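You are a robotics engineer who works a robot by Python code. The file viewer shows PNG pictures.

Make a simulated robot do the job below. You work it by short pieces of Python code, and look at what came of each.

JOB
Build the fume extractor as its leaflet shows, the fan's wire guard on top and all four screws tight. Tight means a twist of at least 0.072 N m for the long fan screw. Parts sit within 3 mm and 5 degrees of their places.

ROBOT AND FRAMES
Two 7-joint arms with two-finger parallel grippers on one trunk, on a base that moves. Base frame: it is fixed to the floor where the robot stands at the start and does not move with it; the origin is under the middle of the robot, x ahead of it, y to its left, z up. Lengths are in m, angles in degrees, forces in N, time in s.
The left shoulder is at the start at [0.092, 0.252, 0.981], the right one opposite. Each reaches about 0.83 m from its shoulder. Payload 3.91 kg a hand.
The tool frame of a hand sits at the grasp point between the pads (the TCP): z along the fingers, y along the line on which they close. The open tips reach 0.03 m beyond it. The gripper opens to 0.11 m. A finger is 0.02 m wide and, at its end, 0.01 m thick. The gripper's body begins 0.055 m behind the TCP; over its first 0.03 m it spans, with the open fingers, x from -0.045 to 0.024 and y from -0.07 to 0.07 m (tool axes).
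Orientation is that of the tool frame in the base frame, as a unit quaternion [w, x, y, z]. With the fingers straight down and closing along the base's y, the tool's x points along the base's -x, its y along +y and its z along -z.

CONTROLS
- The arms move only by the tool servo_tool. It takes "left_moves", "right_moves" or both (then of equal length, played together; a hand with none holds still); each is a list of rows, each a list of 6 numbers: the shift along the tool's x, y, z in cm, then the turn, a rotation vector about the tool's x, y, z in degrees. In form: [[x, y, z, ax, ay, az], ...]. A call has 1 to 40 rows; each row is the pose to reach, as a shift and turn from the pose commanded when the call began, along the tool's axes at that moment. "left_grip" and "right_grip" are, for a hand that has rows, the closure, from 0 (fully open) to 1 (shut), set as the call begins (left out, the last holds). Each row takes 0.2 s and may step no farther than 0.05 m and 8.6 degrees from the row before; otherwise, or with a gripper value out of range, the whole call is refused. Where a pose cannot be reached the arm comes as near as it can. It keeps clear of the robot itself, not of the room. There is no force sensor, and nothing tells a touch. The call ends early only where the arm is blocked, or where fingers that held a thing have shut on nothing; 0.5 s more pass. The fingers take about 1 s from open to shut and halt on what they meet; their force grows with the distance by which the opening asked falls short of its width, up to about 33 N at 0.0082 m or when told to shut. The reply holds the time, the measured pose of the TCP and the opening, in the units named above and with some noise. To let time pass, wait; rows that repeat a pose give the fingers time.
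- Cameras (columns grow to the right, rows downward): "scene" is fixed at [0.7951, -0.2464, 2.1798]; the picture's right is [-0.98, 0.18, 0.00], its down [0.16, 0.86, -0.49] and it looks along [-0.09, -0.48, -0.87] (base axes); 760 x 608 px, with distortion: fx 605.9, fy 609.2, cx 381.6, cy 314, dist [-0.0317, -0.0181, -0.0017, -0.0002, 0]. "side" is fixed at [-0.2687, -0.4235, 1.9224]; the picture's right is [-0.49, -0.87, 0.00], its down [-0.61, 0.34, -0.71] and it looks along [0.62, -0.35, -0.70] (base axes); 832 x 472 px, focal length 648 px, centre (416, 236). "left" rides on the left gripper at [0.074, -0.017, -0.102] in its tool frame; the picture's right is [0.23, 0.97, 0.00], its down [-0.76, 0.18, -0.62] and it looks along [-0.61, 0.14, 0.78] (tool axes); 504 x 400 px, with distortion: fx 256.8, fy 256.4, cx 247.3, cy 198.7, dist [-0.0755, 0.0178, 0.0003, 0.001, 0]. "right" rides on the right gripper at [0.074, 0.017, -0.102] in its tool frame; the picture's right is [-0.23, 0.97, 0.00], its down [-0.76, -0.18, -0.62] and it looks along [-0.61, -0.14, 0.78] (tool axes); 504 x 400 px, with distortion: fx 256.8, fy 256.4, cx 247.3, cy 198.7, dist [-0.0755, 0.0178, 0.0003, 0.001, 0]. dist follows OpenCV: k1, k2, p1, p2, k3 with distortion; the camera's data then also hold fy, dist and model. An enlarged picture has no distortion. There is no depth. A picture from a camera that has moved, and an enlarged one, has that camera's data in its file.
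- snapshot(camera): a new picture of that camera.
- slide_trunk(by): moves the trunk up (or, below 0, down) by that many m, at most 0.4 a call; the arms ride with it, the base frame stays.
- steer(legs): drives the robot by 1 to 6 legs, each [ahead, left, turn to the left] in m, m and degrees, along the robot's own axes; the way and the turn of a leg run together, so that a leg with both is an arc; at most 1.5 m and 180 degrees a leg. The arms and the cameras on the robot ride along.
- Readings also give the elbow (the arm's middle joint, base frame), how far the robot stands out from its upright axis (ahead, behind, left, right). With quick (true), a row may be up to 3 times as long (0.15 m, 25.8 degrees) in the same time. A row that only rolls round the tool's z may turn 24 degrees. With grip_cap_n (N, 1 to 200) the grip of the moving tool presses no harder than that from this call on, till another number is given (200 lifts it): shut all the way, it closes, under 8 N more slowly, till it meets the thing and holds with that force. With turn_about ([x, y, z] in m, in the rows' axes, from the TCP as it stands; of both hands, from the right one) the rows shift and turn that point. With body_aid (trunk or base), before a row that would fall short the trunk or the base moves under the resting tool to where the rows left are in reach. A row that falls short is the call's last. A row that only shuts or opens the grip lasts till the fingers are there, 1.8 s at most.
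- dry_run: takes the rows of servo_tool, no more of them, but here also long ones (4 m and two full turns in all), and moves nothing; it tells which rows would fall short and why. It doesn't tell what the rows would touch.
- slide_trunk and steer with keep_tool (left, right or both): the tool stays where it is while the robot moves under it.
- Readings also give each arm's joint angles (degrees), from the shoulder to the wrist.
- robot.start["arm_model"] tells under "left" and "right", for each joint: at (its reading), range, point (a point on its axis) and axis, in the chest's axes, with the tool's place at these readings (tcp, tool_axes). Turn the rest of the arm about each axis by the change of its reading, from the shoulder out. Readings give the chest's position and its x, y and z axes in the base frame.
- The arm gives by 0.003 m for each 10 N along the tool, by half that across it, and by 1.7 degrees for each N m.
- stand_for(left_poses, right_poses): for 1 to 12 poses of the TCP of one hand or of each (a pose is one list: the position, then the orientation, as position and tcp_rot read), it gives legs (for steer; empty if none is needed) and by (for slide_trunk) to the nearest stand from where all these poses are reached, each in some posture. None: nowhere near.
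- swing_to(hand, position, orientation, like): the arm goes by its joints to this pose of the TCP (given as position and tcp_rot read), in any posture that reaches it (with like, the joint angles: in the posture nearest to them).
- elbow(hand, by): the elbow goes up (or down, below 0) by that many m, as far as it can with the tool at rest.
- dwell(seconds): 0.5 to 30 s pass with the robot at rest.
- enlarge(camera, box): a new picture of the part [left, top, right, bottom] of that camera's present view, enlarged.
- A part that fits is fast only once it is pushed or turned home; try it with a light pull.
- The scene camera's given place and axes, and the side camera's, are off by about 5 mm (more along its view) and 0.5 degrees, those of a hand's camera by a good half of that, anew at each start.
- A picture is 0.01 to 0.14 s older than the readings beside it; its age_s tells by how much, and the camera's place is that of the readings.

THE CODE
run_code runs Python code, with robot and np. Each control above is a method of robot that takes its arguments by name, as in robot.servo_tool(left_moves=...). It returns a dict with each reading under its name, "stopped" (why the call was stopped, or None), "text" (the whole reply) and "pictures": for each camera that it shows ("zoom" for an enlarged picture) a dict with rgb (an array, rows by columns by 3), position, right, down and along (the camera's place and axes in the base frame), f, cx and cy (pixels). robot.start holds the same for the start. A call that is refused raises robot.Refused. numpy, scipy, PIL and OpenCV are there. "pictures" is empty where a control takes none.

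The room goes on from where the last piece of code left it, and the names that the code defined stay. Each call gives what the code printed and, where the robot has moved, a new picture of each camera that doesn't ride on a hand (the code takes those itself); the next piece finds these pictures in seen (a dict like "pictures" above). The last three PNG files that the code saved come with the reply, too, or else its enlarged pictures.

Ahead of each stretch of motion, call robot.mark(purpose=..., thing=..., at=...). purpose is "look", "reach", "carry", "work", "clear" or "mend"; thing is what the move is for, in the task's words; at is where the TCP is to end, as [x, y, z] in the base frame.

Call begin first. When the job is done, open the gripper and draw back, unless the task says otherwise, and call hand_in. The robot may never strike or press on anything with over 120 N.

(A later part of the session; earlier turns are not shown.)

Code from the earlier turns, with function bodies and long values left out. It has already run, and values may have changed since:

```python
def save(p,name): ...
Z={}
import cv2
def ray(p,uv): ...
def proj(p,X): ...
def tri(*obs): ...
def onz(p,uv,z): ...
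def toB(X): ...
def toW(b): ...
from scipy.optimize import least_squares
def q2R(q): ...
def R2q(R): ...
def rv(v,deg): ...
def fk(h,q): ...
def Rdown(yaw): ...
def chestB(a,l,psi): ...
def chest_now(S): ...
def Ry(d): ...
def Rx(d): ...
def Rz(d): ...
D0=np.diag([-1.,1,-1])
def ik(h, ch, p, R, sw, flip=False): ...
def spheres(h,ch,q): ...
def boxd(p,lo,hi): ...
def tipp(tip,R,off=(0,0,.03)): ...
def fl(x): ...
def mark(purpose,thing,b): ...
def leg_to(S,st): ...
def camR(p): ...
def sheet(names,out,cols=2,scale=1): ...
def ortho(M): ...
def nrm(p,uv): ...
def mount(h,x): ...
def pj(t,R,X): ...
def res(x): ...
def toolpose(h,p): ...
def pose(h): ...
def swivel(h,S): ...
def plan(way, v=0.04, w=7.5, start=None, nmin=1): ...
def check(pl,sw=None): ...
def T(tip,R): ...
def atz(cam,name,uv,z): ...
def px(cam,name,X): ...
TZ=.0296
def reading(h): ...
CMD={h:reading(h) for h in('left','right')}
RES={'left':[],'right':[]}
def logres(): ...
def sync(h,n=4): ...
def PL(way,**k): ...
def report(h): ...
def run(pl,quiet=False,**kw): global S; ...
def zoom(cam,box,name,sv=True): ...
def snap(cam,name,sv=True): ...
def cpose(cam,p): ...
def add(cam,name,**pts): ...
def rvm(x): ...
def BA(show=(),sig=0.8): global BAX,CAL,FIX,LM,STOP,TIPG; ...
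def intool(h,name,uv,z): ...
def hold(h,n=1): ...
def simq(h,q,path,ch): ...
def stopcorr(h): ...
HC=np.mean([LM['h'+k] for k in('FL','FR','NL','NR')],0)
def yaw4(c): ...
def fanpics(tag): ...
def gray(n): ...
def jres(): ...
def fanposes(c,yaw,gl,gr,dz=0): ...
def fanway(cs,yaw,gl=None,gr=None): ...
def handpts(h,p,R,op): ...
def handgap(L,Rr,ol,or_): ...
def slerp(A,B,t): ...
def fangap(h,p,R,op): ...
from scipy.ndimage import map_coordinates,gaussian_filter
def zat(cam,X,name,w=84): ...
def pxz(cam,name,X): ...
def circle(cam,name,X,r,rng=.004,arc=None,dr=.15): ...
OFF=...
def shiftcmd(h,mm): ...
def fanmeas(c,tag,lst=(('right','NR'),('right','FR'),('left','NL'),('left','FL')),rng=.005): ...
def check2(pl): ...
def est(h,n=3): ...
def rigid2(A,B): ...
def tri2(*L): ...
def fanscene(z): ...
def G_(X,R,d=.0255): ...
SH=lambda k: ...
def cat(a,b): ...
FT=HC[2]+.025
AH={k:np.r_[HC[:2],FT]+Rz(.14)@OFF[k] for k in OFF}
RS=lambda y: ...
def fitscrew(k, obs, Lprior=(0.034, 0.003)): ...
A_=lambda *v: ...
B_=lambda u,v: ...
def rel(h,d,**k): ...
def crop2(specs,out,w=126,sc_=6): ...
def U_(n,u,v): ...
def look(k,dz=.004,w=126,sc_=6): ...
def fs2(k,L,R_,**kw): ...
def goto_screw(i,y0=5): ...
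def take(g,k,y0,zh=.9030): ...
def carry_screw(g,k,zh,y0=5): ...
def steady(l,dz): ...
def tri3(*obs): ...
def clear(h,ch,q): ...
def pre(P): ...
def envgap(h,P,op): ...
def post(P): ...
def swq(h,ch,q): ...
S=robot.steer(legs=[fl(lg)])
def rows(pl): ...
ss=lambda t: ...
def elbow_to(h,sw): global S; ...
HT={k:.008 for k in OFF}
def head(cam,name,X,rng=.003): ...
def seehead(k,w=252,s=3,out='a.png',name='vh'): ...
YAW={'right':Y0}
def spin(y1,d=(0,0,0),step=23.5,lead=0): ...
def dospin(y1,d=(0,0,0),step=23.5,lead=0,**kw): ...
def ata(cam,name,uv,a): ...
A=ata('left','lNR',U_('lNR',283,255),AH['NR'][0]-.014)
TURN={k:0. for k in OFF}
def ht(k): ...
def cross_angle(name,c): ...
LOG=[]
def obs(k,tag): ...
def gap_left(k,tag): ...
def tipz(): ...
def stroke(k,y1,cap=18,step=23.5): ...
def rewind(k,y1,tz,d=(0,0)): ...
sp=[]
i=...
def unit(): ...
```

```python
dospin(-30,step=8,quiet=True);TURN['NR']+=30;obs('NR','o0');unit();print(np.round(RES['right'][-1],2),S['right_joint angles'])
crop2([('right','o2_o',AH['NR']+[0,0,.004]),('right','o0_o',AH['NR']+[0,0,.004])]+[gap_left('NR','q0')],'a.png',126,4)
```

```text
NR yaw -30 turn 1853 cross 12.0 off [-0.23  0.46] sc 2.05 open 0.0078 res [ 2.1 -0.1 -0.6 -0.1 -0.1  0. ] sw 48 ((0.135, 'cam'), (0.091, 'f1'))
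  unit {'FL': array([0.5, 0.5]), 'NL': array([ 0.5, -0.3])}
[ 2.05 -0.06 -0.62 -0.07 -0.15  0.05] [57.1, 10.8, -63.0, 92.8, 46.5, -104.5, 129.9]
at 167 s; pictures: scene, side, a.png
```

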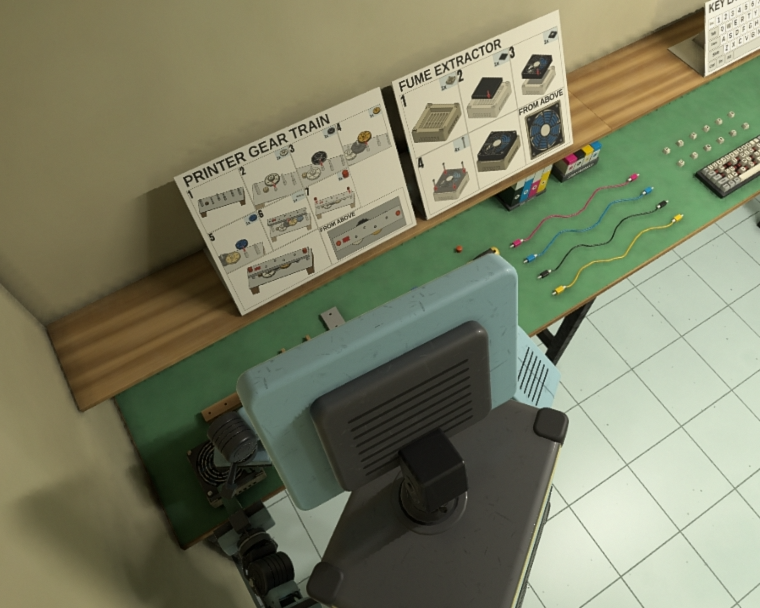

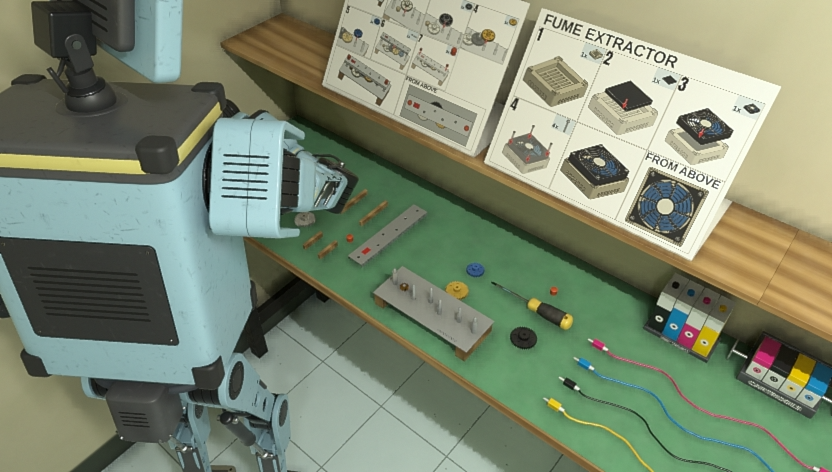

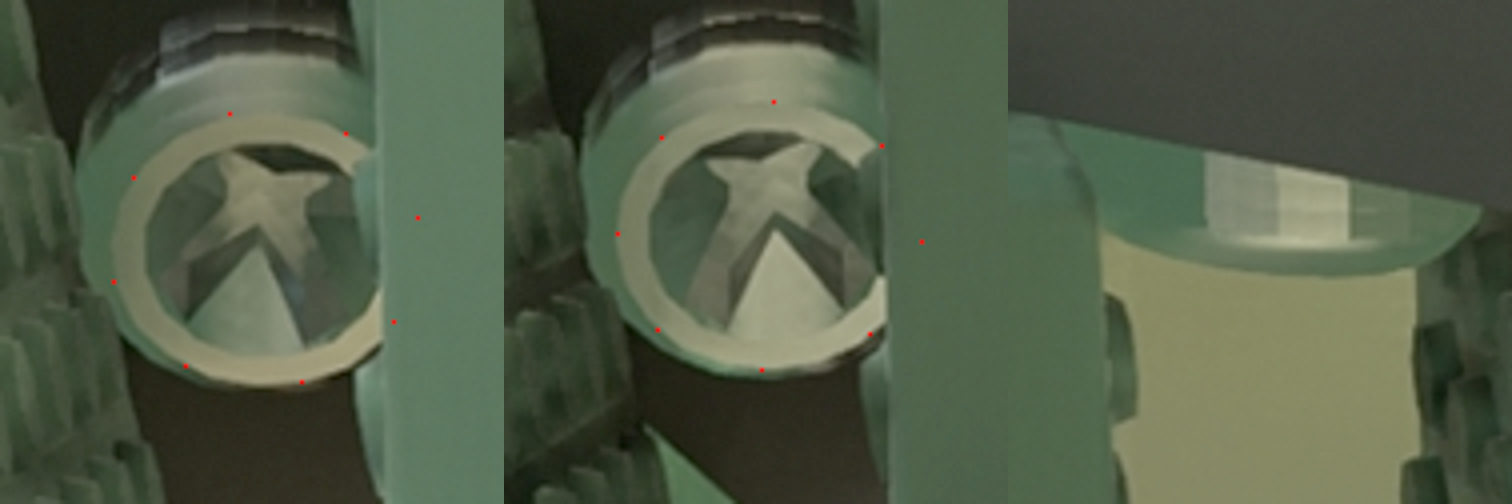

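```python
def patches(pts):
    out=[]
    for i,X in enumerate(pts):
        p=snap('right','_t',0);u,v=px('right','_t',X)[0]
        if not(15<u<489 and 12<v<215):continue
        u=np.clip(u,42,462);v=np.clip(v,33,367);b=[u-42,v-33,u+42,v+33];zoom('right',b,'pa%d'%i,0);out.append((i,b,np.array(X)))
    return out
def springback(P):
    A=[];y=[];t,R=cpose('right',Z['pa%d'%P[0][0]]);tcp=CMD['right'][0]
    for i,b,X in P:
        zoom('right',b,'pb%d'%i,0);p=Z['pa%d'%i];u=pxz('right','pa%d'%i,X);u0=np.clip(np.round(u).astype(int),[62,62],[440,332])
        a,c=[cv2.GaussianBlur(np.log(gray(n%i)+10),(0,0),1)[u0[1]-60:u0[1]+60,u0[0]-60:u0[0]+60] for n in('pa%d','pb%d')]
        (dx,dy),_=cv2.phaseCorrelate(a.copy(),c.copy(),cv2.createHanningWindow(a.shape[::-1],cv2.CV_32F));W=np.array([[1,0,dx],[0,1,dy]],np.float32)
        try:cc_,W=cv2.findTransformECC(a,c,W,cv2.MOTION_TRANSLATION,(3,100,1e-6),None,1)
        except cv2.error:continue
        print('   patch',i,np.round(W[:,2],2),round(cc_,3))
        if cc_<.97:continue
        J=[]
        for j in range(6):
            e=np.zeros(6);e[j]=.01;Q=rvm(e[3:]);J.append((pj(tcp+Q@(t-tcp)+e[:3]/1e3,Q@R,X)-pj(t,R,X))*p['f']/.01)
        A.append(np.array(J).T);y.append(W[:,2])
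    A=np.vstack(A+[np.diag([.1,.1,.1,.3,.3,.3])*.5]);y=np.concatenate(y+[np.zeros(6)]);x=np.linalg.lstsq(A,y,rcond=None)[0]
    print('   hand moved mm/deg',np.round(x,3),'rms px',np.round(np.sqrt(((A@x-y)**2).mean()),2),'sd',np.round(.15*np.sqrt(np.diag(np.linalg.inv(A.T@A))),3));return x
snap('right','R')
ctr=np.r_[HC[:2],FT]
pts=[AH['NL']+[0,0,.006],AH['FL']+[0,0,.006],ctr+[-.012,-.012,0],ctr+[.03,.0,0],ctr+[0,.04,0],[.0385,-.185,.815],atz('right','R',(140,40),0),atz('right','R',(70,125),0),atz('right','R',(195,20),0),atz('right','R',(35,175),0)]
P_=patches(pts);q0=S['right_joint angles']
run(hold('right'),quiet=True,right_grip=1-.020/.11);print(q0,S['right_joint angles']);springback(P_);obs('NR','o1')
sheet(['pa%d'%p[0] for p in P_],'a.png',5,.5)
```

```text
[57.1, 10.8, -63.0, 92.8, 46.5, -104.5, 129.9] [57.3, 10.7, -62.9, 92.7, 46.6, -104.6, 129.9]
   patch 2 [-16.59  -7.63] 0.999
   patch 3 [-17.34  -7.09] 0.946
   patch 4 [-23.59  -3.39] 0.949
   patch 5 [-11.15  -0.35] 0.915
   patch 6 [0.26 1.81] 0.988
   patch 8 [0.79 0.03] 0.994
   hand moved mm/deg [ 6.953  0.493 -6.559 -0.133  0.465 -0.213] rms px 0.15 sd [0.73  0.071 0.948 0.011 0.053 0.029]
  NR yaw -30 turn 1853 cross 13.0 off [-1.49  0.04] sc 2.51 open 0.0202 res [ 2.4  0.4  1.7 -0.1 -0.1  0. ] sw 48 ((0.134, 'cam'), (0.091, 'f1'))
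at 168 s; pictures: scene, side, R.png, a.png
```

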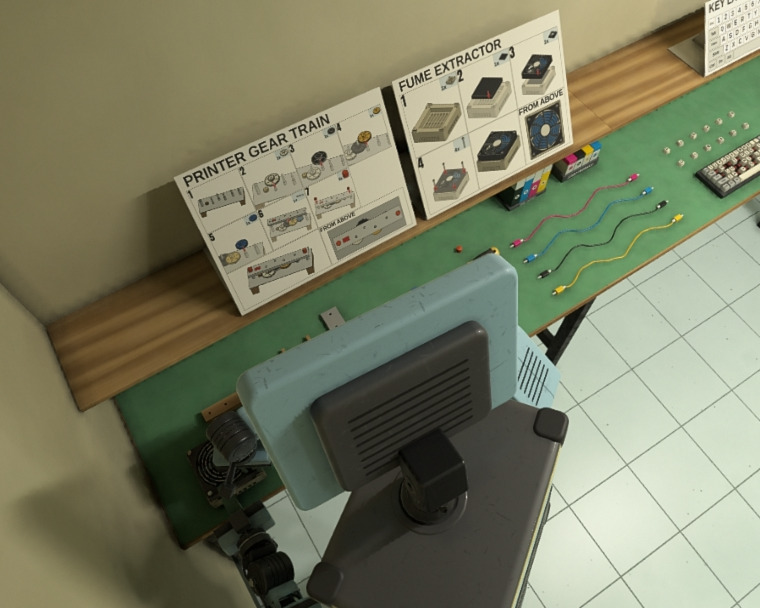

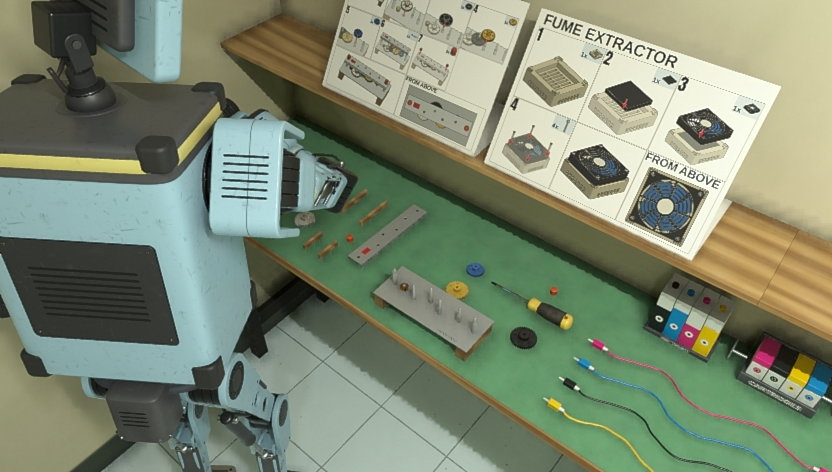

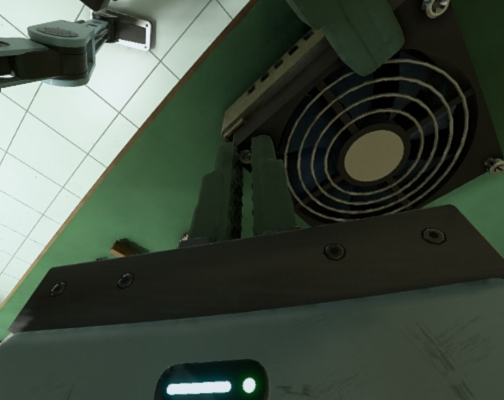

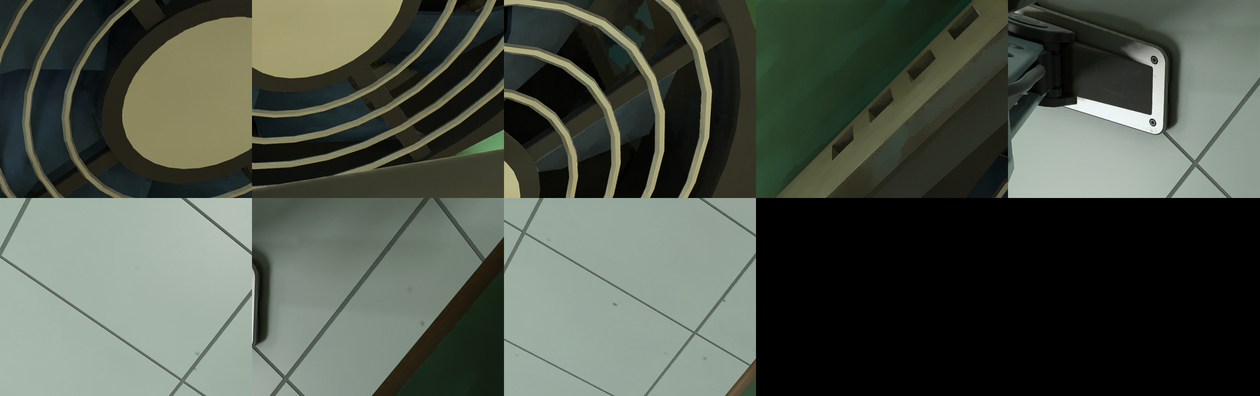

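```python
def springback(P,take=True):
    A=[];y=[];t,R=cpose('right',Z['pa%d'%P[0][0]]);tcp=Z['pa%d'%P[0][0]]['tool'][0];D=[]
    for i,b,X in P:
        if take:zoom('right',b,'pb%d'%i,0)
        if not(X[2]==0 or abs(X[2]-FT)<1e-6):continue
        p=Z['pa%d'%i];a,c=[cv2.GaussianBlur(np.log(gray(n%i)+10),(0,0),1.5) for n in('pa%d','pb%d')]
        g=np.hypot(*np.gradient(a));g[:35]=0;g[-35:]=0;g[:,:35]=0;g[:,-35:]=0
        if X[2]==0:g[cv2.erode(cv2.medianBlur(gray('pa%d'%i).astype(np.uint8),21),np.ones((51,51)))<95]=0
        v,u=np.nonzero(g>max(.015,np.percentile(g,92)));s=np.random.RandomState(0).permutation(len(u))[:2500];u,v=u[s],v[s]
        d=np.stack([(u-p['cx'])/p['f'],(v-p['cy'])/p['f'],np.ones(len(u))],1)@R.T;z=X[2]+(.0008 if X[2] else 0);W=t+d*((z-t[2])/d[:,2])[:,None]
        if X[2]:m=(np.linalg.norm(W[:,:2]-HC[:2],axis=1)<.056)&((v-p['cy'])/p['f']<.0);u,v,W=u[m],v[m],W[m]
        if len(u)>100:D.append((p,W,u,v,a,c))
    def res(x,sg):
        Q=rvm(x[3:]);o=[]
        for (p,W,u,v,a,c),(a2,c2) in zip(D,sg):
            w=pj(tcp+Q@(t-tcp)+x[:3]/1e3,Q@R,W)*p['f']+[p['cx'],p['cy']];e=map_coordinates(c2,[w[:,1],w[:,0]],order=1,mode='nearest')-a2[v,u];o.append((e-np.median(e))/a2[v,u].std())
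        return np.concatenate(o)
    x=np.zeros(6)
    for s in(12,5,2,.1):
        sg=[(gaussian_filter(d[4].astype(float),s),gaussian_filter(d[5].astype(float),s)) for d in D]
        f=least_squares(lambda z:res(z-10,sg),x+10,loss='soft_l1',f_scale=.1,diff_step=2e-4);x=f.x-10
    print('   hand moved mm/deg',np.round(x,3),'rms',round(np.sqrt((f.fun**2).mean()),3),len(D));return x
springback(P_,False)
```

```text
hand moved mm/deg [ 0.557  1.051  1.71   0.004  0.038 -0.065] rms 0.127 5
at 168 s; pictures: none, as the robot has not moved
```

```python
dospin(25,(-.4,0,-.4),quiet=True)
run(hold('right'),quiet=True,right_grip=1,grip_cap_n=200);obs('NR','o0')
dospin(-30,step=6,quiet=True);obs('NR','o1');unit();print(np.round(RES['right'][-1],2))
pts=[ctr+[-.012,-.012,0],ctr+[.025,.0,0],ctr+[0,.04,0],ctr+[-.02,-.04,0],atz('right','R',(140,40),0),atz('right','R',(70,125),0),atz('right','R',(195,20),0),atz('right','R',(35,175),0)]
P_=patches(pts);q0=S['right_joint angles']
run(hold('right'),quiet=True,right_grip=1-.020/.11);print(q0,S['right_joint angles']);springback(P_);obs('NR','o2')
crop2([('right','o%d_o'%j,AH['NR']+[0,0,.004]) for j in range(3)]+[gap_left('NR','q0')],'a.png',126,3)
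```

```text
NR yaw 25 turn 1853 cross 12.0 off [-0.08  0.43] sc 1.91 open 0.0079 res [ 0.8 -0.6  0.1 -0.2 -0.2  0.2] sw 59 ((0.145, 'b1'), (0.062, 'el'))
  NR yaw -30 turn 1853 cross 84.0 off [-0.71  0.67] sc 1.82 open 0.0073 res [ 1.3  0.1  0.4  0.1 -0.2 -0. ] sw 48 ((0.134, 'cam'), (0.094, 'f1'))
  unit {'FL': array([0.5, 0.5]), 'NL': array([ 0.5, -0.2])}
[ 1.33  0.06  0.38  0.08 -0.22 -0.04]
[57.1, 10.8, -62.8, 93.2, 46.4, -104.6, 130.2] [57.1, 10.7, -62.8, 93.1, 46.3, -104.6, 130.2]
   hand moved mm/deg [-0.195  0.133 -0.565 -0.    -0.003 -0.029] rms 0.284 6
  NR yaw -30 turn 1853 cross 85.0 off [-0.29  0.28] sc 2.62 open 0.0203 res [ 1.5 -0.9 -0.1  0.1 -0.2 -0.2] sw 48 ((0.134, 'cam'), (0.094, 'f1'))
at 173 s; pictures: scene, side, a.png
```

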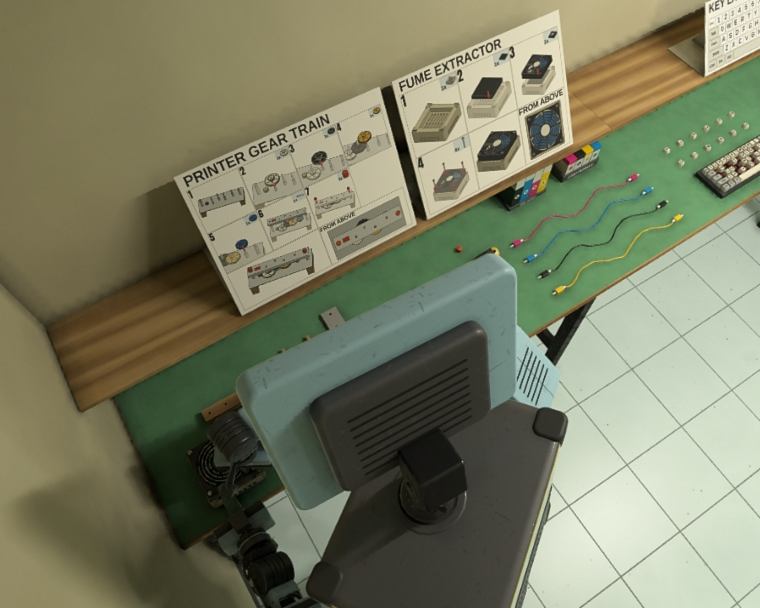

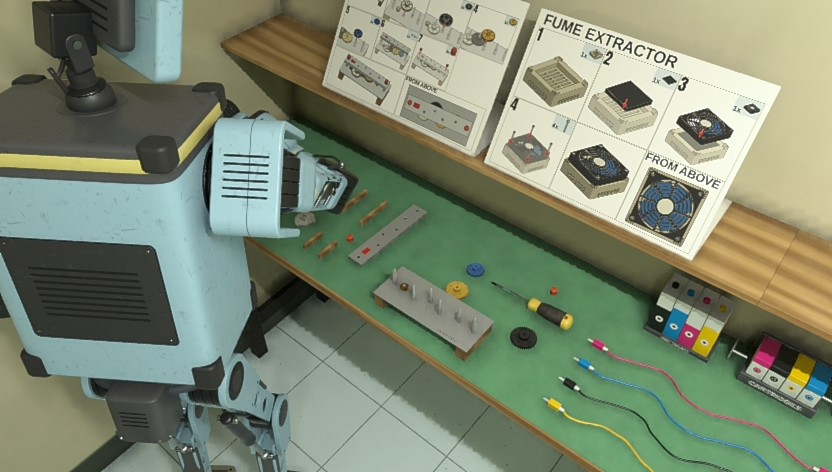

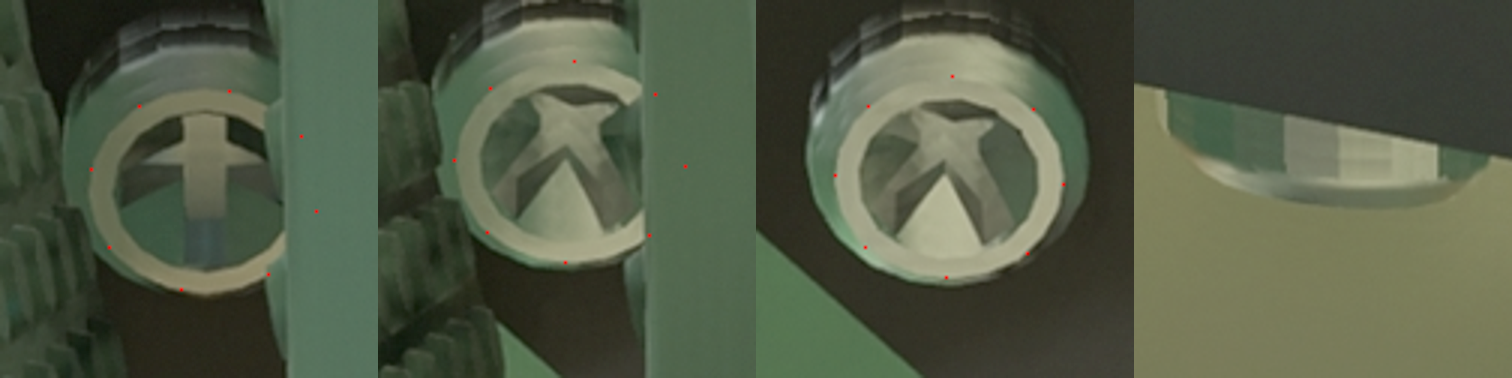

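```python
FINAL={'NR':85};ch=chest_now(S)
for k in('FR','FL','NL'):
    for ylo,yhi in(((-60,210),) if k=='FR' else ((-30,230),)):
        for sw in(35,50,65):
            p=AH[k]+[0,0,.002+TZ];q0=ik('right',ch,p,Rz(yhi)@D0,sw);ys=np.linspace(yhi,ylo,19);qs=simq('right',q0,[(p,Rz(y)@D0) for y in ys],ch);c=[clear('right',ch,q) for q in qs]
            sp=spheres('right',ch,q0)
            print(k,sw,np.round(q0),'->',swq('right',ch,qs[-1]),np.round(qs[-1]),min(x[0] for x in c),{n:round(boxd(sp[n][0],[.237,-3,1.103],[.5,.1,1.4])-sp[n][1],3) for n in('f1','f2','el')})
```

```text
FR 35 [  55.    7.  -44.   78.   35. -107. -133.] -> -36 [  44.  -33.   13.   78.  -36. -106.   90.] (0.11, 'cam') {'f1': np.float64(0.035), 'f2': np.float64(0.066), 'el': np.float64(0.112)}
FR 50 [  62.   13.  -57.   78.   48. -100. -125.] -> -18 [  43.  -22.   -2.   78.  -19. -111.  101.] (0.11, 'cam') {'f1': np.float64(0.018), 'f2': np.float64(0.037), 'el': np.float64(0.07)}
FR 65 [  71.   17.  -71.   78.   60.  -92. -120.] -> 7 [  46.   -7.  -22.   78.    8. -113.  119.] (0.11, 'cam') {'f1': np.float64(0.003), 'f2': np.float64(0.011), 'el': np.float64(0.034)}
FL 35 [  69.  -11.  -47.   42.   34.  -93. -158.] -> -11 [ 62. -25.  -5.  42. -11. -96.  86.] (0.029, 'cam') {'f1': np.float64(0.037), 'f2': np.float64(0.067), 'el': np.float64(0.119)}
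FL 50 [  73.   -8.  -60.   42.   48.  -89. -154.] -> 8 [ 64. -18. -23.  42.   8. -97.  93.] (0.029, 'cam') {'f1': np.float64(0.028), 'f2': np.float64(0.052), 'el': np.float64(0.103)}
FL 65 [  78.   -6.  -74.   42.   62.  -85. -150.] -> 32 [ 68. -11. -44.  42.  31. -94. 101.] (0.029, 'cam') {'f1': np.float64(0.021), 'f2': np.float64(0.041), 'el': np.float64(0.09)}
NL 35 [  60.  -10.  -54.   64.   34. -101. -142.] -> -30 [  44.  -38.   -4.   64.  -29. -103.   83.] (0.029, 'cam') {'f1': np.float64(0.114), 'f2': np.float64(0.127), 'el': np.float64(0.148)}
NL 50 [  67.   -6.  -66.   64.   48.  -96. -136.] -> -12 [  46.  -29.  -18.   64.  -12. -106.   93.] (0.029, 'cam') {'f1': np.float64(0.1), 'f2': np.float64(0.104), 'el': np.float64(0.116)}
NL 65 [  74.   -4.  -78.   64.   61.  -89. -131.] -> 12 [  52.  -18.  -37.   64.   12. -106.  106.] (0.029, 'cam') {'f1': np.float64(0.09), 'f2': np.float64(0.086), 'el': np.float64(0.092)}
at 173 s; pictures: none, as the robot has not moved
```

```python
_sph=spheres
def spheres(h,ch,q):
    s=_sph(h,ch,q)
    for n,r in(('f1',.067),('f2',.062),('w1',.042),('w2',.042)):s[n]=(s[n][0],r)
    return s
def liftwind(y1,up=13):
    a=rel('right',[0,0,up-tipz()],v=.008);old=dict(CMD);CMD['right']=a[1]['right'][-1];b=spin(y1);CMD.update(old);pl=cat(a,b)
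    if check2(pl)<.008:return False
    ok=run(pl);YAW['right']=y1;return ok
mark('reach','long fan screw',AH['FR']+[0,0,.004+TZ])
if liftwind(210):
    elbow_to('right',40)
    pl=PL({'right':[(AH['FR']+[-.003,0,.013+TZ],CMD['right'][1]),(AH['FR']+[0,0,.0105+TZ],CMD['right'][1])]},v=.025)
    if check2(pl)>.012:
        run(pl);obs('FR','o0');snap('right','R');crop2([('right','o0_o',AH['FR']+[0,0,.008])],'a.png',189,3)
```

```text
right 15 rows wall (0.134, 'cam') shelf (0.019, 'el') end q [ 83.  16. -94.  94.  73. -83. -96.] margin [87. 34. 53. 50. 91.  9. 41.]
every row is in reach
right cmd [ 0.0528 -0.2148  0.9079] open 0.0203 q [83.5, 15.8, -94.5, 94.1, 72.6, -82.3, -95.8] sw 85 ((0.146, 'b2'), (0.02, 'el'))
   read-cmd [ 0.07  0.61  0.79  0.09 -0.07  0.23]
right cmd [ 0.0528 -0.2148  0.9079] open 0.0203 q [53.9, 8.2, -56.9, 94.1, 41.9, -109.6, -113.0] sw 42 ((0.146, 'b2'), (0.102, 'cam'))
   read-cmd [ 0.26  0.6   0.32  0.09 -0.07 -0.14]
right 6 rows wall (0.146, 'b2') shelf (0.018, 'w1') end q [  60.   11.  -53.   79.   45. -103. -127.] margin [110.  32.  91.  52. 119.   6.  45.]
every row is in reach
right cmd [ 0.1581 -0.2148  0.9054] open 0.0203 q [63.8, 13.8, -59.6, 79.1, 50.5, -99.5, -123.7] sw 53 ((0.147, 'b2'), (0.018, 'w1'))
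   read-cmd [-0.25 -0.59  0.52  0.01 -0.16 -0.14]
  FR yaw 210 turn 0.0 cross 8.0 off [1.42 0.61] sc 2.19 open 0.0203 res [-0.2 -0.6  0.5  0.  -0.2 -0.1] sw 53 ((0.147, 'b2'), (0.018, 'w1'))
at 180 s; pictures: scene, side, R.png, a.png
```

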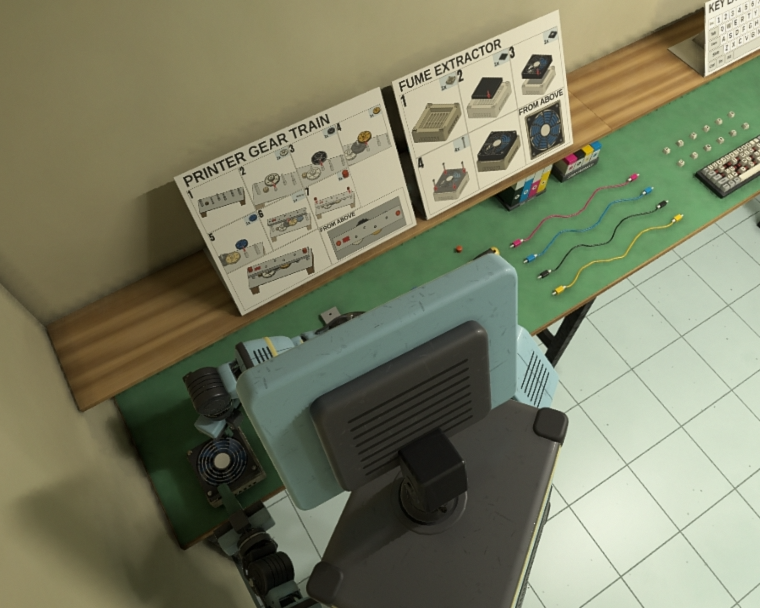

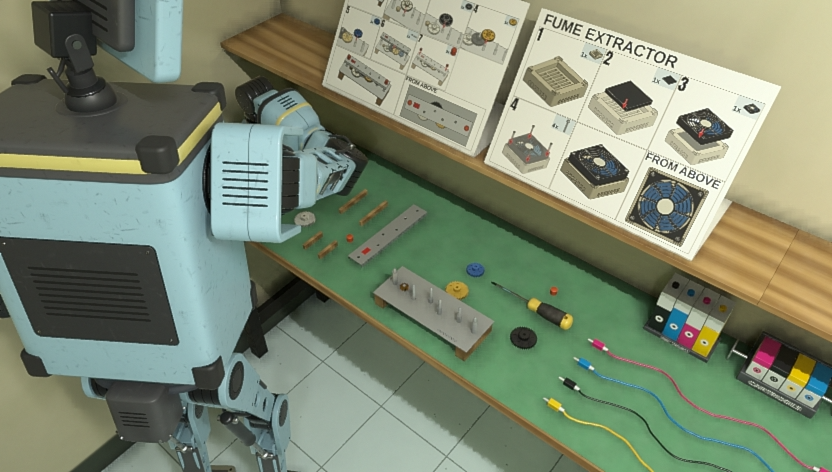

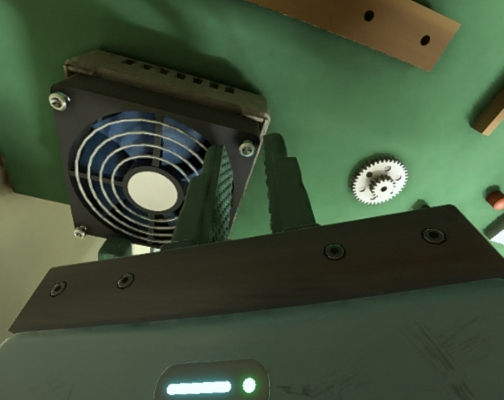

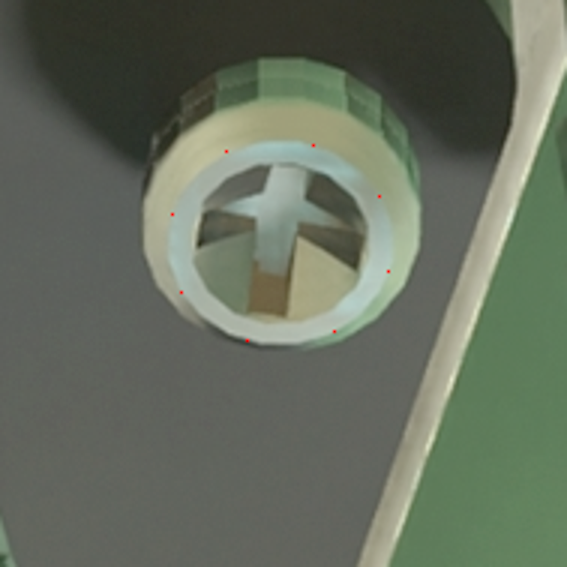

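```python
def locate(k,k2):
    c={}
    for q in(k,k2):
        X=AH[q]+[0,0,ht(q)];zat('right',X,'v'+q);c[q],s=head('right','v'+q,X,.004);print('  ',q,np.round((c[q]-X)*1000,2),round(s,2))
    o=cpose('right',Z['v'+k])[0]
    f=lambda dz,q:o+(c[q]-o)*(1+dz/(c[q][2]-o[2]))
    dz=min(np.arange(-.004,.004,.00005),key=lambda dz:abs(np.linalg.norm((f(dz,k)-f(dz,k2))[:2])-np.linalg.norm(OFF[k]-OFF[k2])))
    off=(f(dz,k)-AH[k]-[0,0,ht(k)])*1000;print('  offset',np.round(off,2));return off
off=locate('FR','FL');shiftcmd('right',-off*.7)
run(PL({'right':[(AH['FR']+[0,0,.0035+TZ],CMD['right'][1])]},v=.004),quiet=True)
mark('work','long fan screw',CMD['right'][0])
run(hold('right'),quiet=True,right_grip=1,grip_cap_n=11);obs('FR','o0');r0=RES['right'][-1].copy();q0=S['right_joint angles']
zoom('right',[205,120,289,186],'t0',0)
pts=[ctr+[.02,.02,0],ctr+[.03,.0,0],ctr+[0,.04,0],ctr+[-.02,.03,0]];P_=patches(pts)
run(rel('right',[0,0,-5],v=.003),quiet=True);print(np.round(RES['right'][-1]-r0,2),q0,S['right_joint angles'],S['right_opening'])
zoom('right',[205,120,289,186],'t1',0);springback(P_);sheet(['t0','t1'],'a.png',2,1.5)
```

```text
FR [1.41 0.6  0.  ] 2.19
   FL [0.84 0.66 0.  ] 2.55
  offset [1.46 0.62 0.1 ]
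  FR yaw 210 turn 0.0 cross 8.0 off [0.97 0.52] sc 1.84 open 0.0079 res [ 1.  -0.8 -0.3  0.  -0.2 -0. ] sw 53 ((0.146, 'b2'), (0.019, 'w1'))
[-0.    0.03  5.    0.    0.    0.  ] [63.5, 13.7, -59.8, 78.3, 50.3, -98.6, -124.3] [63.5, 13.7, -59.8, 78.0, 50.3, -98.5, -124.4] 0.0078
   hand moved mm/deg [ 0.009  0.004 -0.028  0.026  0.01   0.005] rms 0.042 4
at 183 s; pictures: scene, side, a.png
```

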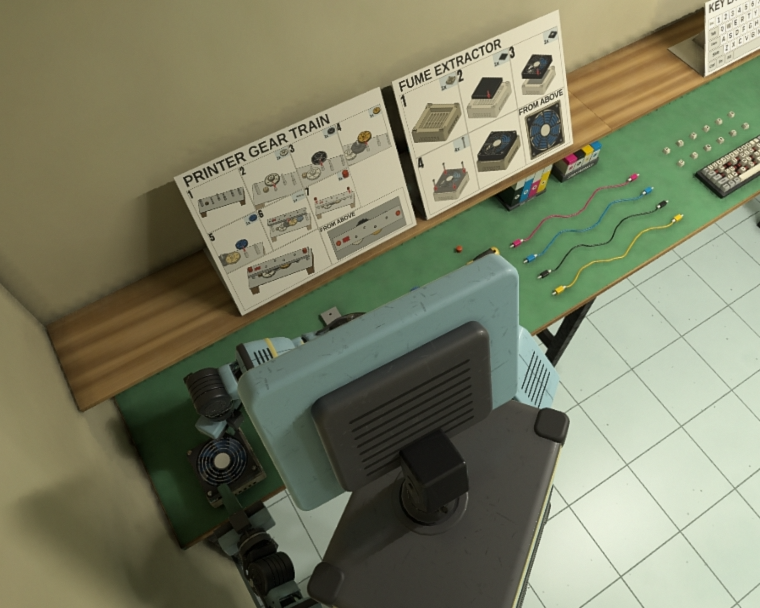

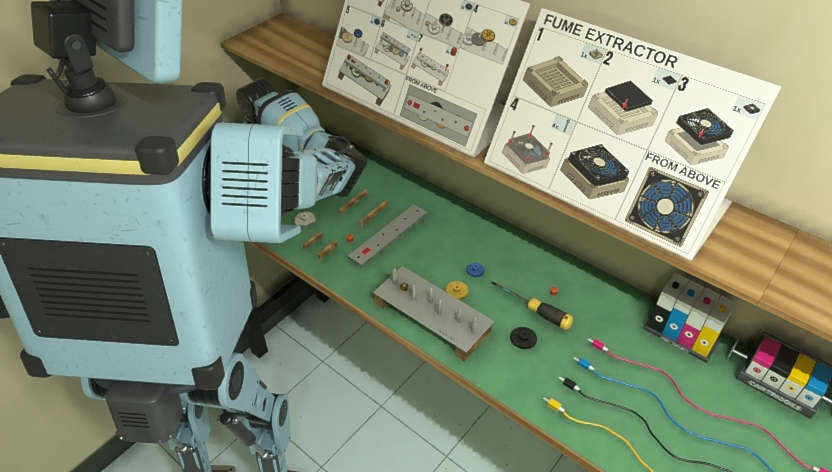

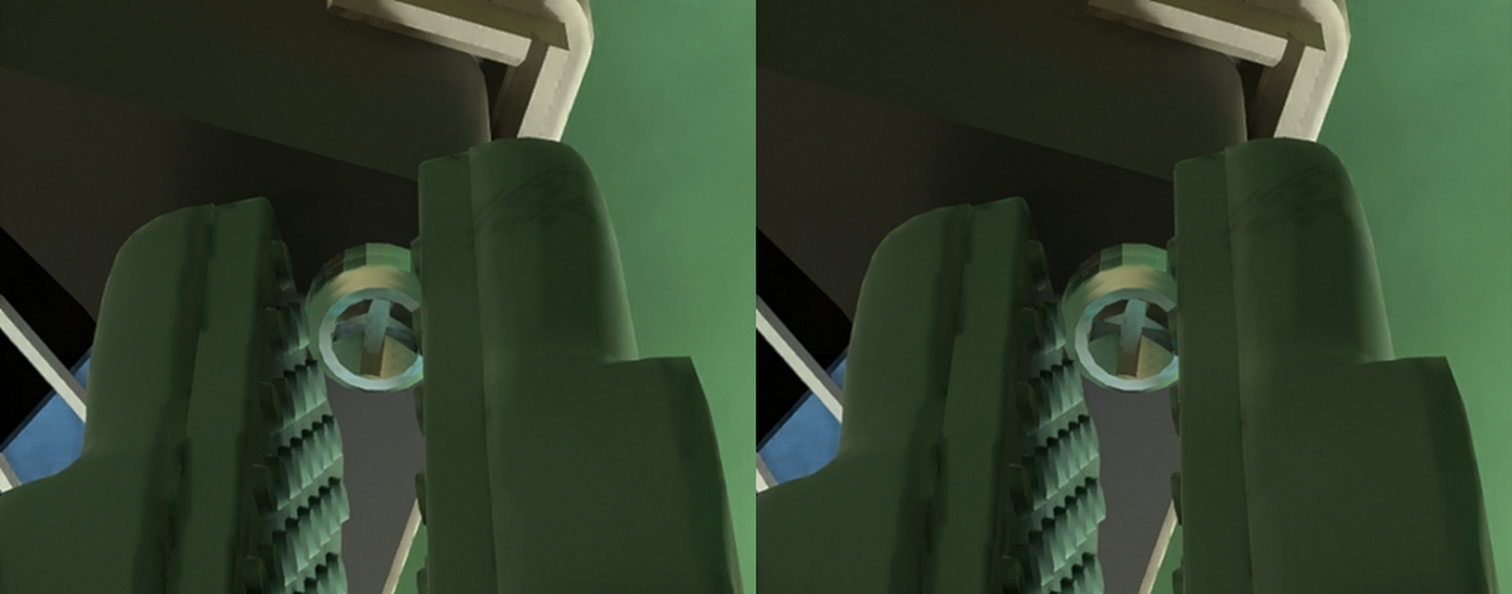

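```python
dospin(-30,(.3,.2,4.5),quiet=True,right_grip=1,grip_cap_n=18);TURN['FR']+=240;obs('FR','o0');print(S['right_joint angles'])
def rewind(k,y1,tz,d=(0,0),extra=10):
    ch=chest_now(S);dd=np.r_[d,tz-tipz()]
    while True:
        pl=spin(y1,dd);qs=simq('right',S['right_joint angles'],pl[1]['right'],ch);sw=swq('right',ch,qs[-1])
        c=[clear('right',ch,q) for q in list(qs)+[ik('right',ch,*pl[1]['right'][-1],sw+extra)]]
        if min(min(x[0][0],x[1][0]) for x in c)>=.010:break
        y1-=10
        if y1<YAW['right']+60:print('too close');return False
    print('  rewind to',y1,'predicted sw',sw)
    run(hold('right'),quiet=True,right_grip=1-.020/.11)
    return dospin(y1,dd,quiet=True)
if rewind('FR',210,2.0):
    obs('FR','o1');crop2([('right','o%d_o'%j,AH['FR']+[0,0,.0075]) for j in range(2)],'a.png',168,3);zoom('scene',[160,310,360,440],'b')
```

```text
FR yaw -30 turn 240.0 cross 39.0 off [-0.53  0.67] sc 1.64 open 0.0078 res [ 1.4 -1.1  0.1  0.  -0.  -0.2] sw -3 ((0.135, 'cam'), (0.022, 'w1'))
[44.1, -12.9, -14.0, 78.3, -3.1, -113.5, 82.1]
  rewind to 210 predicted sw 55
  FR yaw 210 turn 240.0 cross 39.0 off [-0.41  0.91] sc 2.23 open 0.0198 res [ 2.4 -0.8  1.   0.2  0.  -0. ] sw 55 ((0.147, 'b2'), (0.016, 'w1'))
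at 189 s; pictures: scene, side, a.png, b.png
```

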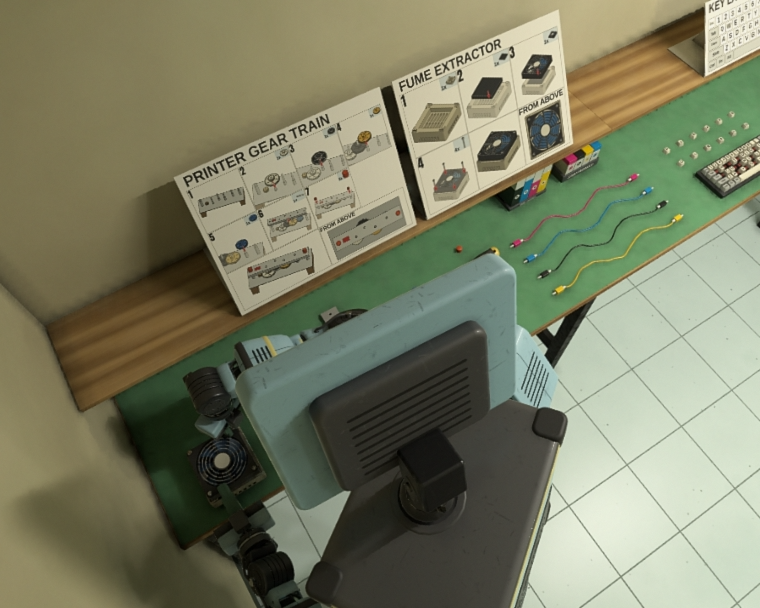

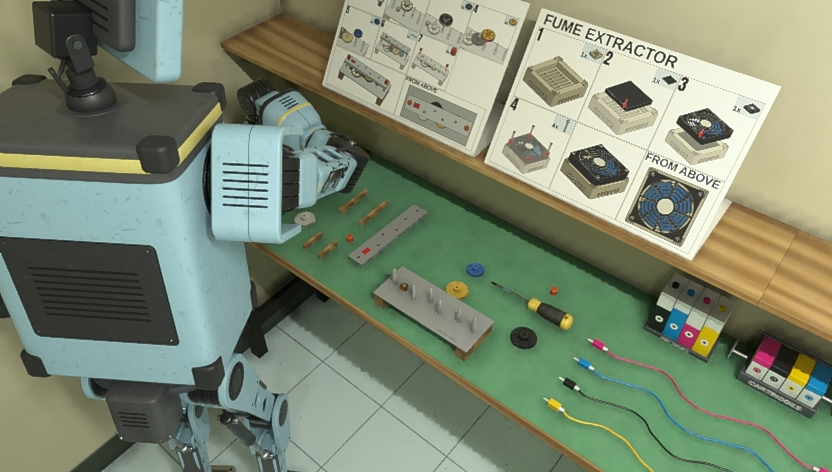

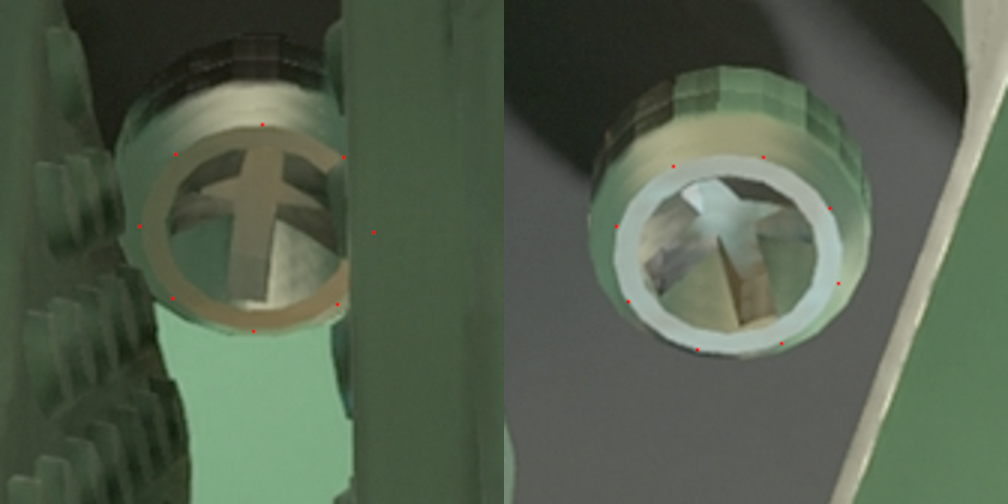

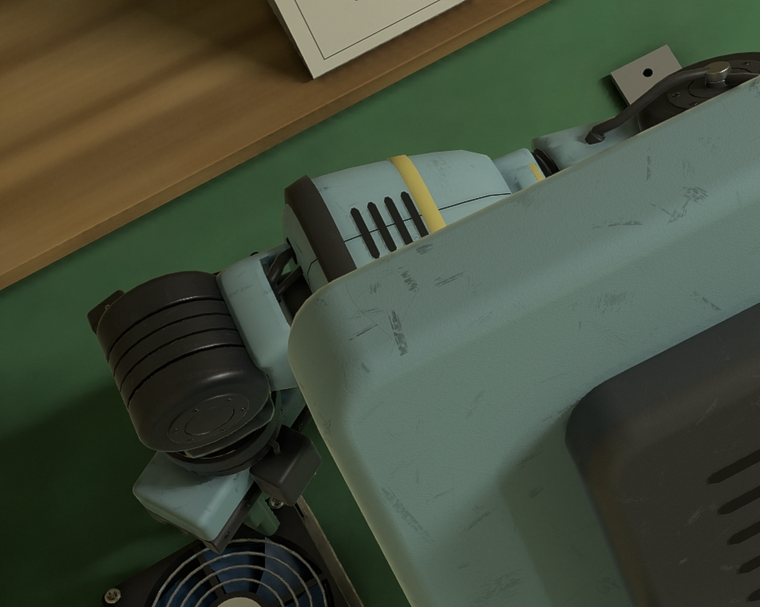

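```python
def rundown(k,n,ylo,yhi,a0,tzs=(1.6,1.4,1.1,.8,.6)):
    sp=[];ds=[]
    for i in range(n):
        dy=YAW['right']-ylo
        if not stroke(k,ylo):return None
        d=np.mean(ds,0)*.5 if len(ds)==2 else (0,0)
        if not rewind(k,yhi,tzs[len(tzs)-n+i],d):return None
        d,a=obs(k,'o%d'%i);ds.append(d[:2]);lag=(a-(a0-dy)+45)%90-45;a0=a;TURN[k]-=lag;print('  lag',lag);sp.append(('right','o%d_o'%i,AH[k]+[0,0,ht(k)]))
        if abs(lag)>8 or np.abs(d).max()>2.4:print('check');break
    crop2(sp,'a.png',150,2);return a0
TURN['FR']-=1
mark('work','long fan screw',CMD['right'][0]);aFR=rundown('FR',5,-55,222,39);print(TURN,locate('FR','FL'),tipz());unit()
```

```text
grip 0.0078 -> 0.0078 res [ 1.25  1.22  1.76 -0.   -0.   -0.24]
  rewind to 212 predicted sw 59
  FR yaw 212 turn 504.0 cross 46.0 off [-0.02  0.16] sc 2.33 open 0.0201 res [ 2.7  0.9  0.3 -0.1 -0.3  0.2] sw 59 ((0.146, 'b2'), (0.017, 'w1'))
  lag 2.0
  grip 0.008 -> 0.008 res [ 2.54  0.56  0.25  0.35 -0.07 -0.39]
  rewind to 212 predicted sw 59
  FR yaw 212 turn 769.0 cross 51.0 off [1.6  0.37] sc 2.37 open 0.0198 res [ 1.8  0.7  0.5  0.  -0.3 -0.1] sw 59 ((0.147, 'b2'), (0.019, 'w1'))
  lag 2.0
  grip 0.0082 -> 0.0082 res [ 3.71 -1.72 -0.38 -0.21 -0.14 -0.65]
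  rewind to 202 predicted sw 58
  FR yaw 202 turn 1034.0 cross 54.0 off [1.78 0.01] sc 2.17 open 0.02 res [ 1.4  0.1  1.  -0.2 -0.5 -0. ] sw 58 ((0.143, 'b2'), (0.018, 'w1'))
  lag 0.0
  grip 0.0082 -> 0.0077 res [ 2.48 -0.75  1.92 -0.21 -0.14 -0.55]
  rewind to 212 predicted sw 60
  FR yaw 212 turn 1291.0 cross 66.0 off [ 1.18 -0.41] sc 2.52 open 0.0205 res [ 2.3  0.7  0.5 -0.1 -0.2  0. ] sw 60 ((0.147, 'b2'), (0.018, 'w1'))
  lag -1.0
  grip 0.0082 -> 0.0082 res [ 2.57 -0.03  0.09 -0.09 -0.24  0.02]
  rewind to 212 predicted sw 60
  FR yaw 212 turn 1559.0 cross 69.0 off [1.75 0.88] sc 2.52 open 0.0202 res [ 1.3 -0.5  0.5  0.1 -0.1  0.3] sw 60 ((0.147, 'b2'), (0.017, 'f1'))
  lag 0.0
   FR [1.74 0.87 0.  ] 2.52
   FL [1.41 0.15 0.  ] 2.65
  offset [ 1.29  0.72 -0.85]
{'FL': 0.0, 'FR': 1559.0, 'NL': 0.0, 'NR': 1853} [ 1.286  0.719 -0.85 ] 0.6000000000000449
  unit {'FL': array([1.7, 0.7]), 'NL': array([ 1.6, -0.6])}
at 227 s; pictures: scene, side, a.png
```

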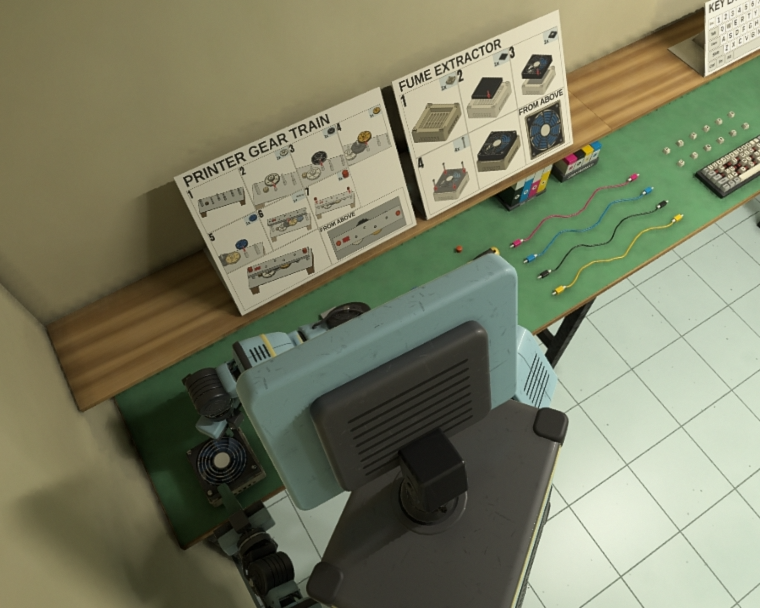

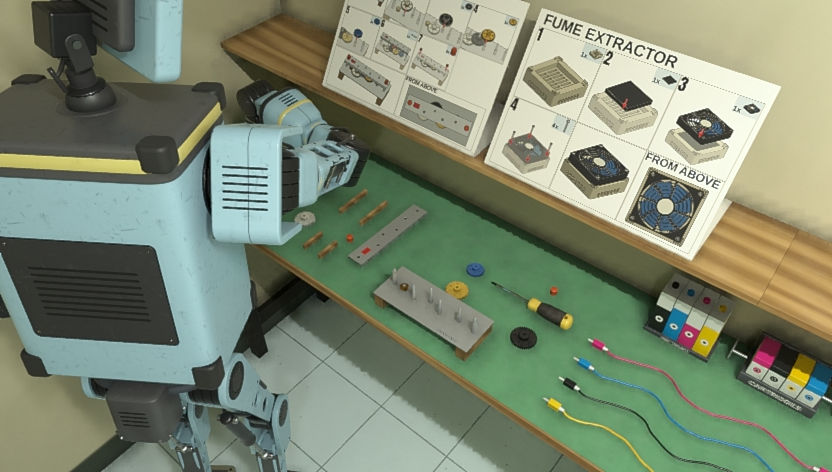

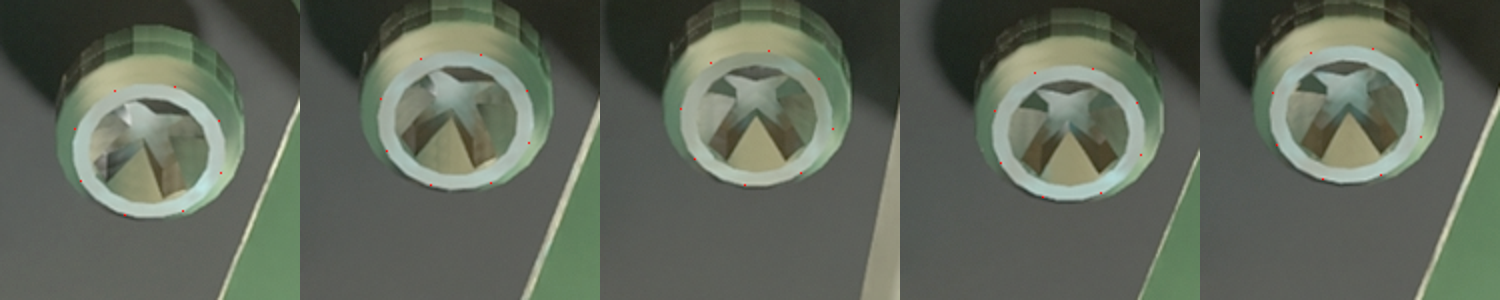

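```python
def finish(k,off,yend,cap=31,tz=.35):
    tgt=AH[k]+np.r_[off[:2],off[2]*.5+tz]/1e3+[0,0,TZ]
    run(({'right':CMD['right']},{'right':[(tgt,CMD['right'][1])]*3}),quiet=True,right_grip=1,grip_cap_n=cap);d,a0=obs(k,'o0')
    y0=YAW['right'];ym=max(yend+45,y0-max(0,1790-TURN[k]));old=dict(CMD)
    steps=[];y=y0
    while y>yend+1e-6:
        s=min(14 if not steps else 23.5,7+max(0,(y-ym))*.45,y-yend);y-=s;steps.append(y)
    p,R=CMD['right'];pl=({'right':(p,R)},{'right':[(p+[0,0,-.0003*min(1,(y0-y)/250)],Rz(y-y0)@R) for y in steps]})
    run(pl,quiet=True);YAW['right']=yend;TURN[k]+=y0-yend;d,a=obs(k,'o1');lag=(a-(a0-(y0-yend))+5)%90-5;TURN[k]-=lag;print('  slip',lag,'total',TURN[k],S['right_joint angles']);unit()
    crop2([('right','o%d_o'%j,AH[k]+[0,0,.004]) for j in range(2)],'a.png',168,3);return a
FINAL['FR']=finish('FR',np.array([1.2,.6,-.5]),-88)
```

```text
FR yaw 212 turn 1559.0 cross 68.0 off [1.96 0.88] sc 1.81 open 0.0074 res [ 2.4 -0.2  1.8  0.1 -0.1  0. ] sw 60 ((0.146, 'b2'), (0.016, 'w1'))
  FR yaw -88 turn 1859.0 cross 50.0 off [1.42 1.27] sc 1.75 open 0.0073 res [ 1.6  0.3  0.9 -0.1  0.   0.1] sw -2 ((0.108, 'cam'), (0.019, 'w1'))
  slip 12.0 total 1847.0 [44.4, -12.5, -14.4, 77.1, -2.2, -112.8, 140.2]
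  unit {'FL': array([1.8, 0.6]), 'NL': array([ 1.7, -0.6])}
at 233 s; pictures: scene, side, a.png
```

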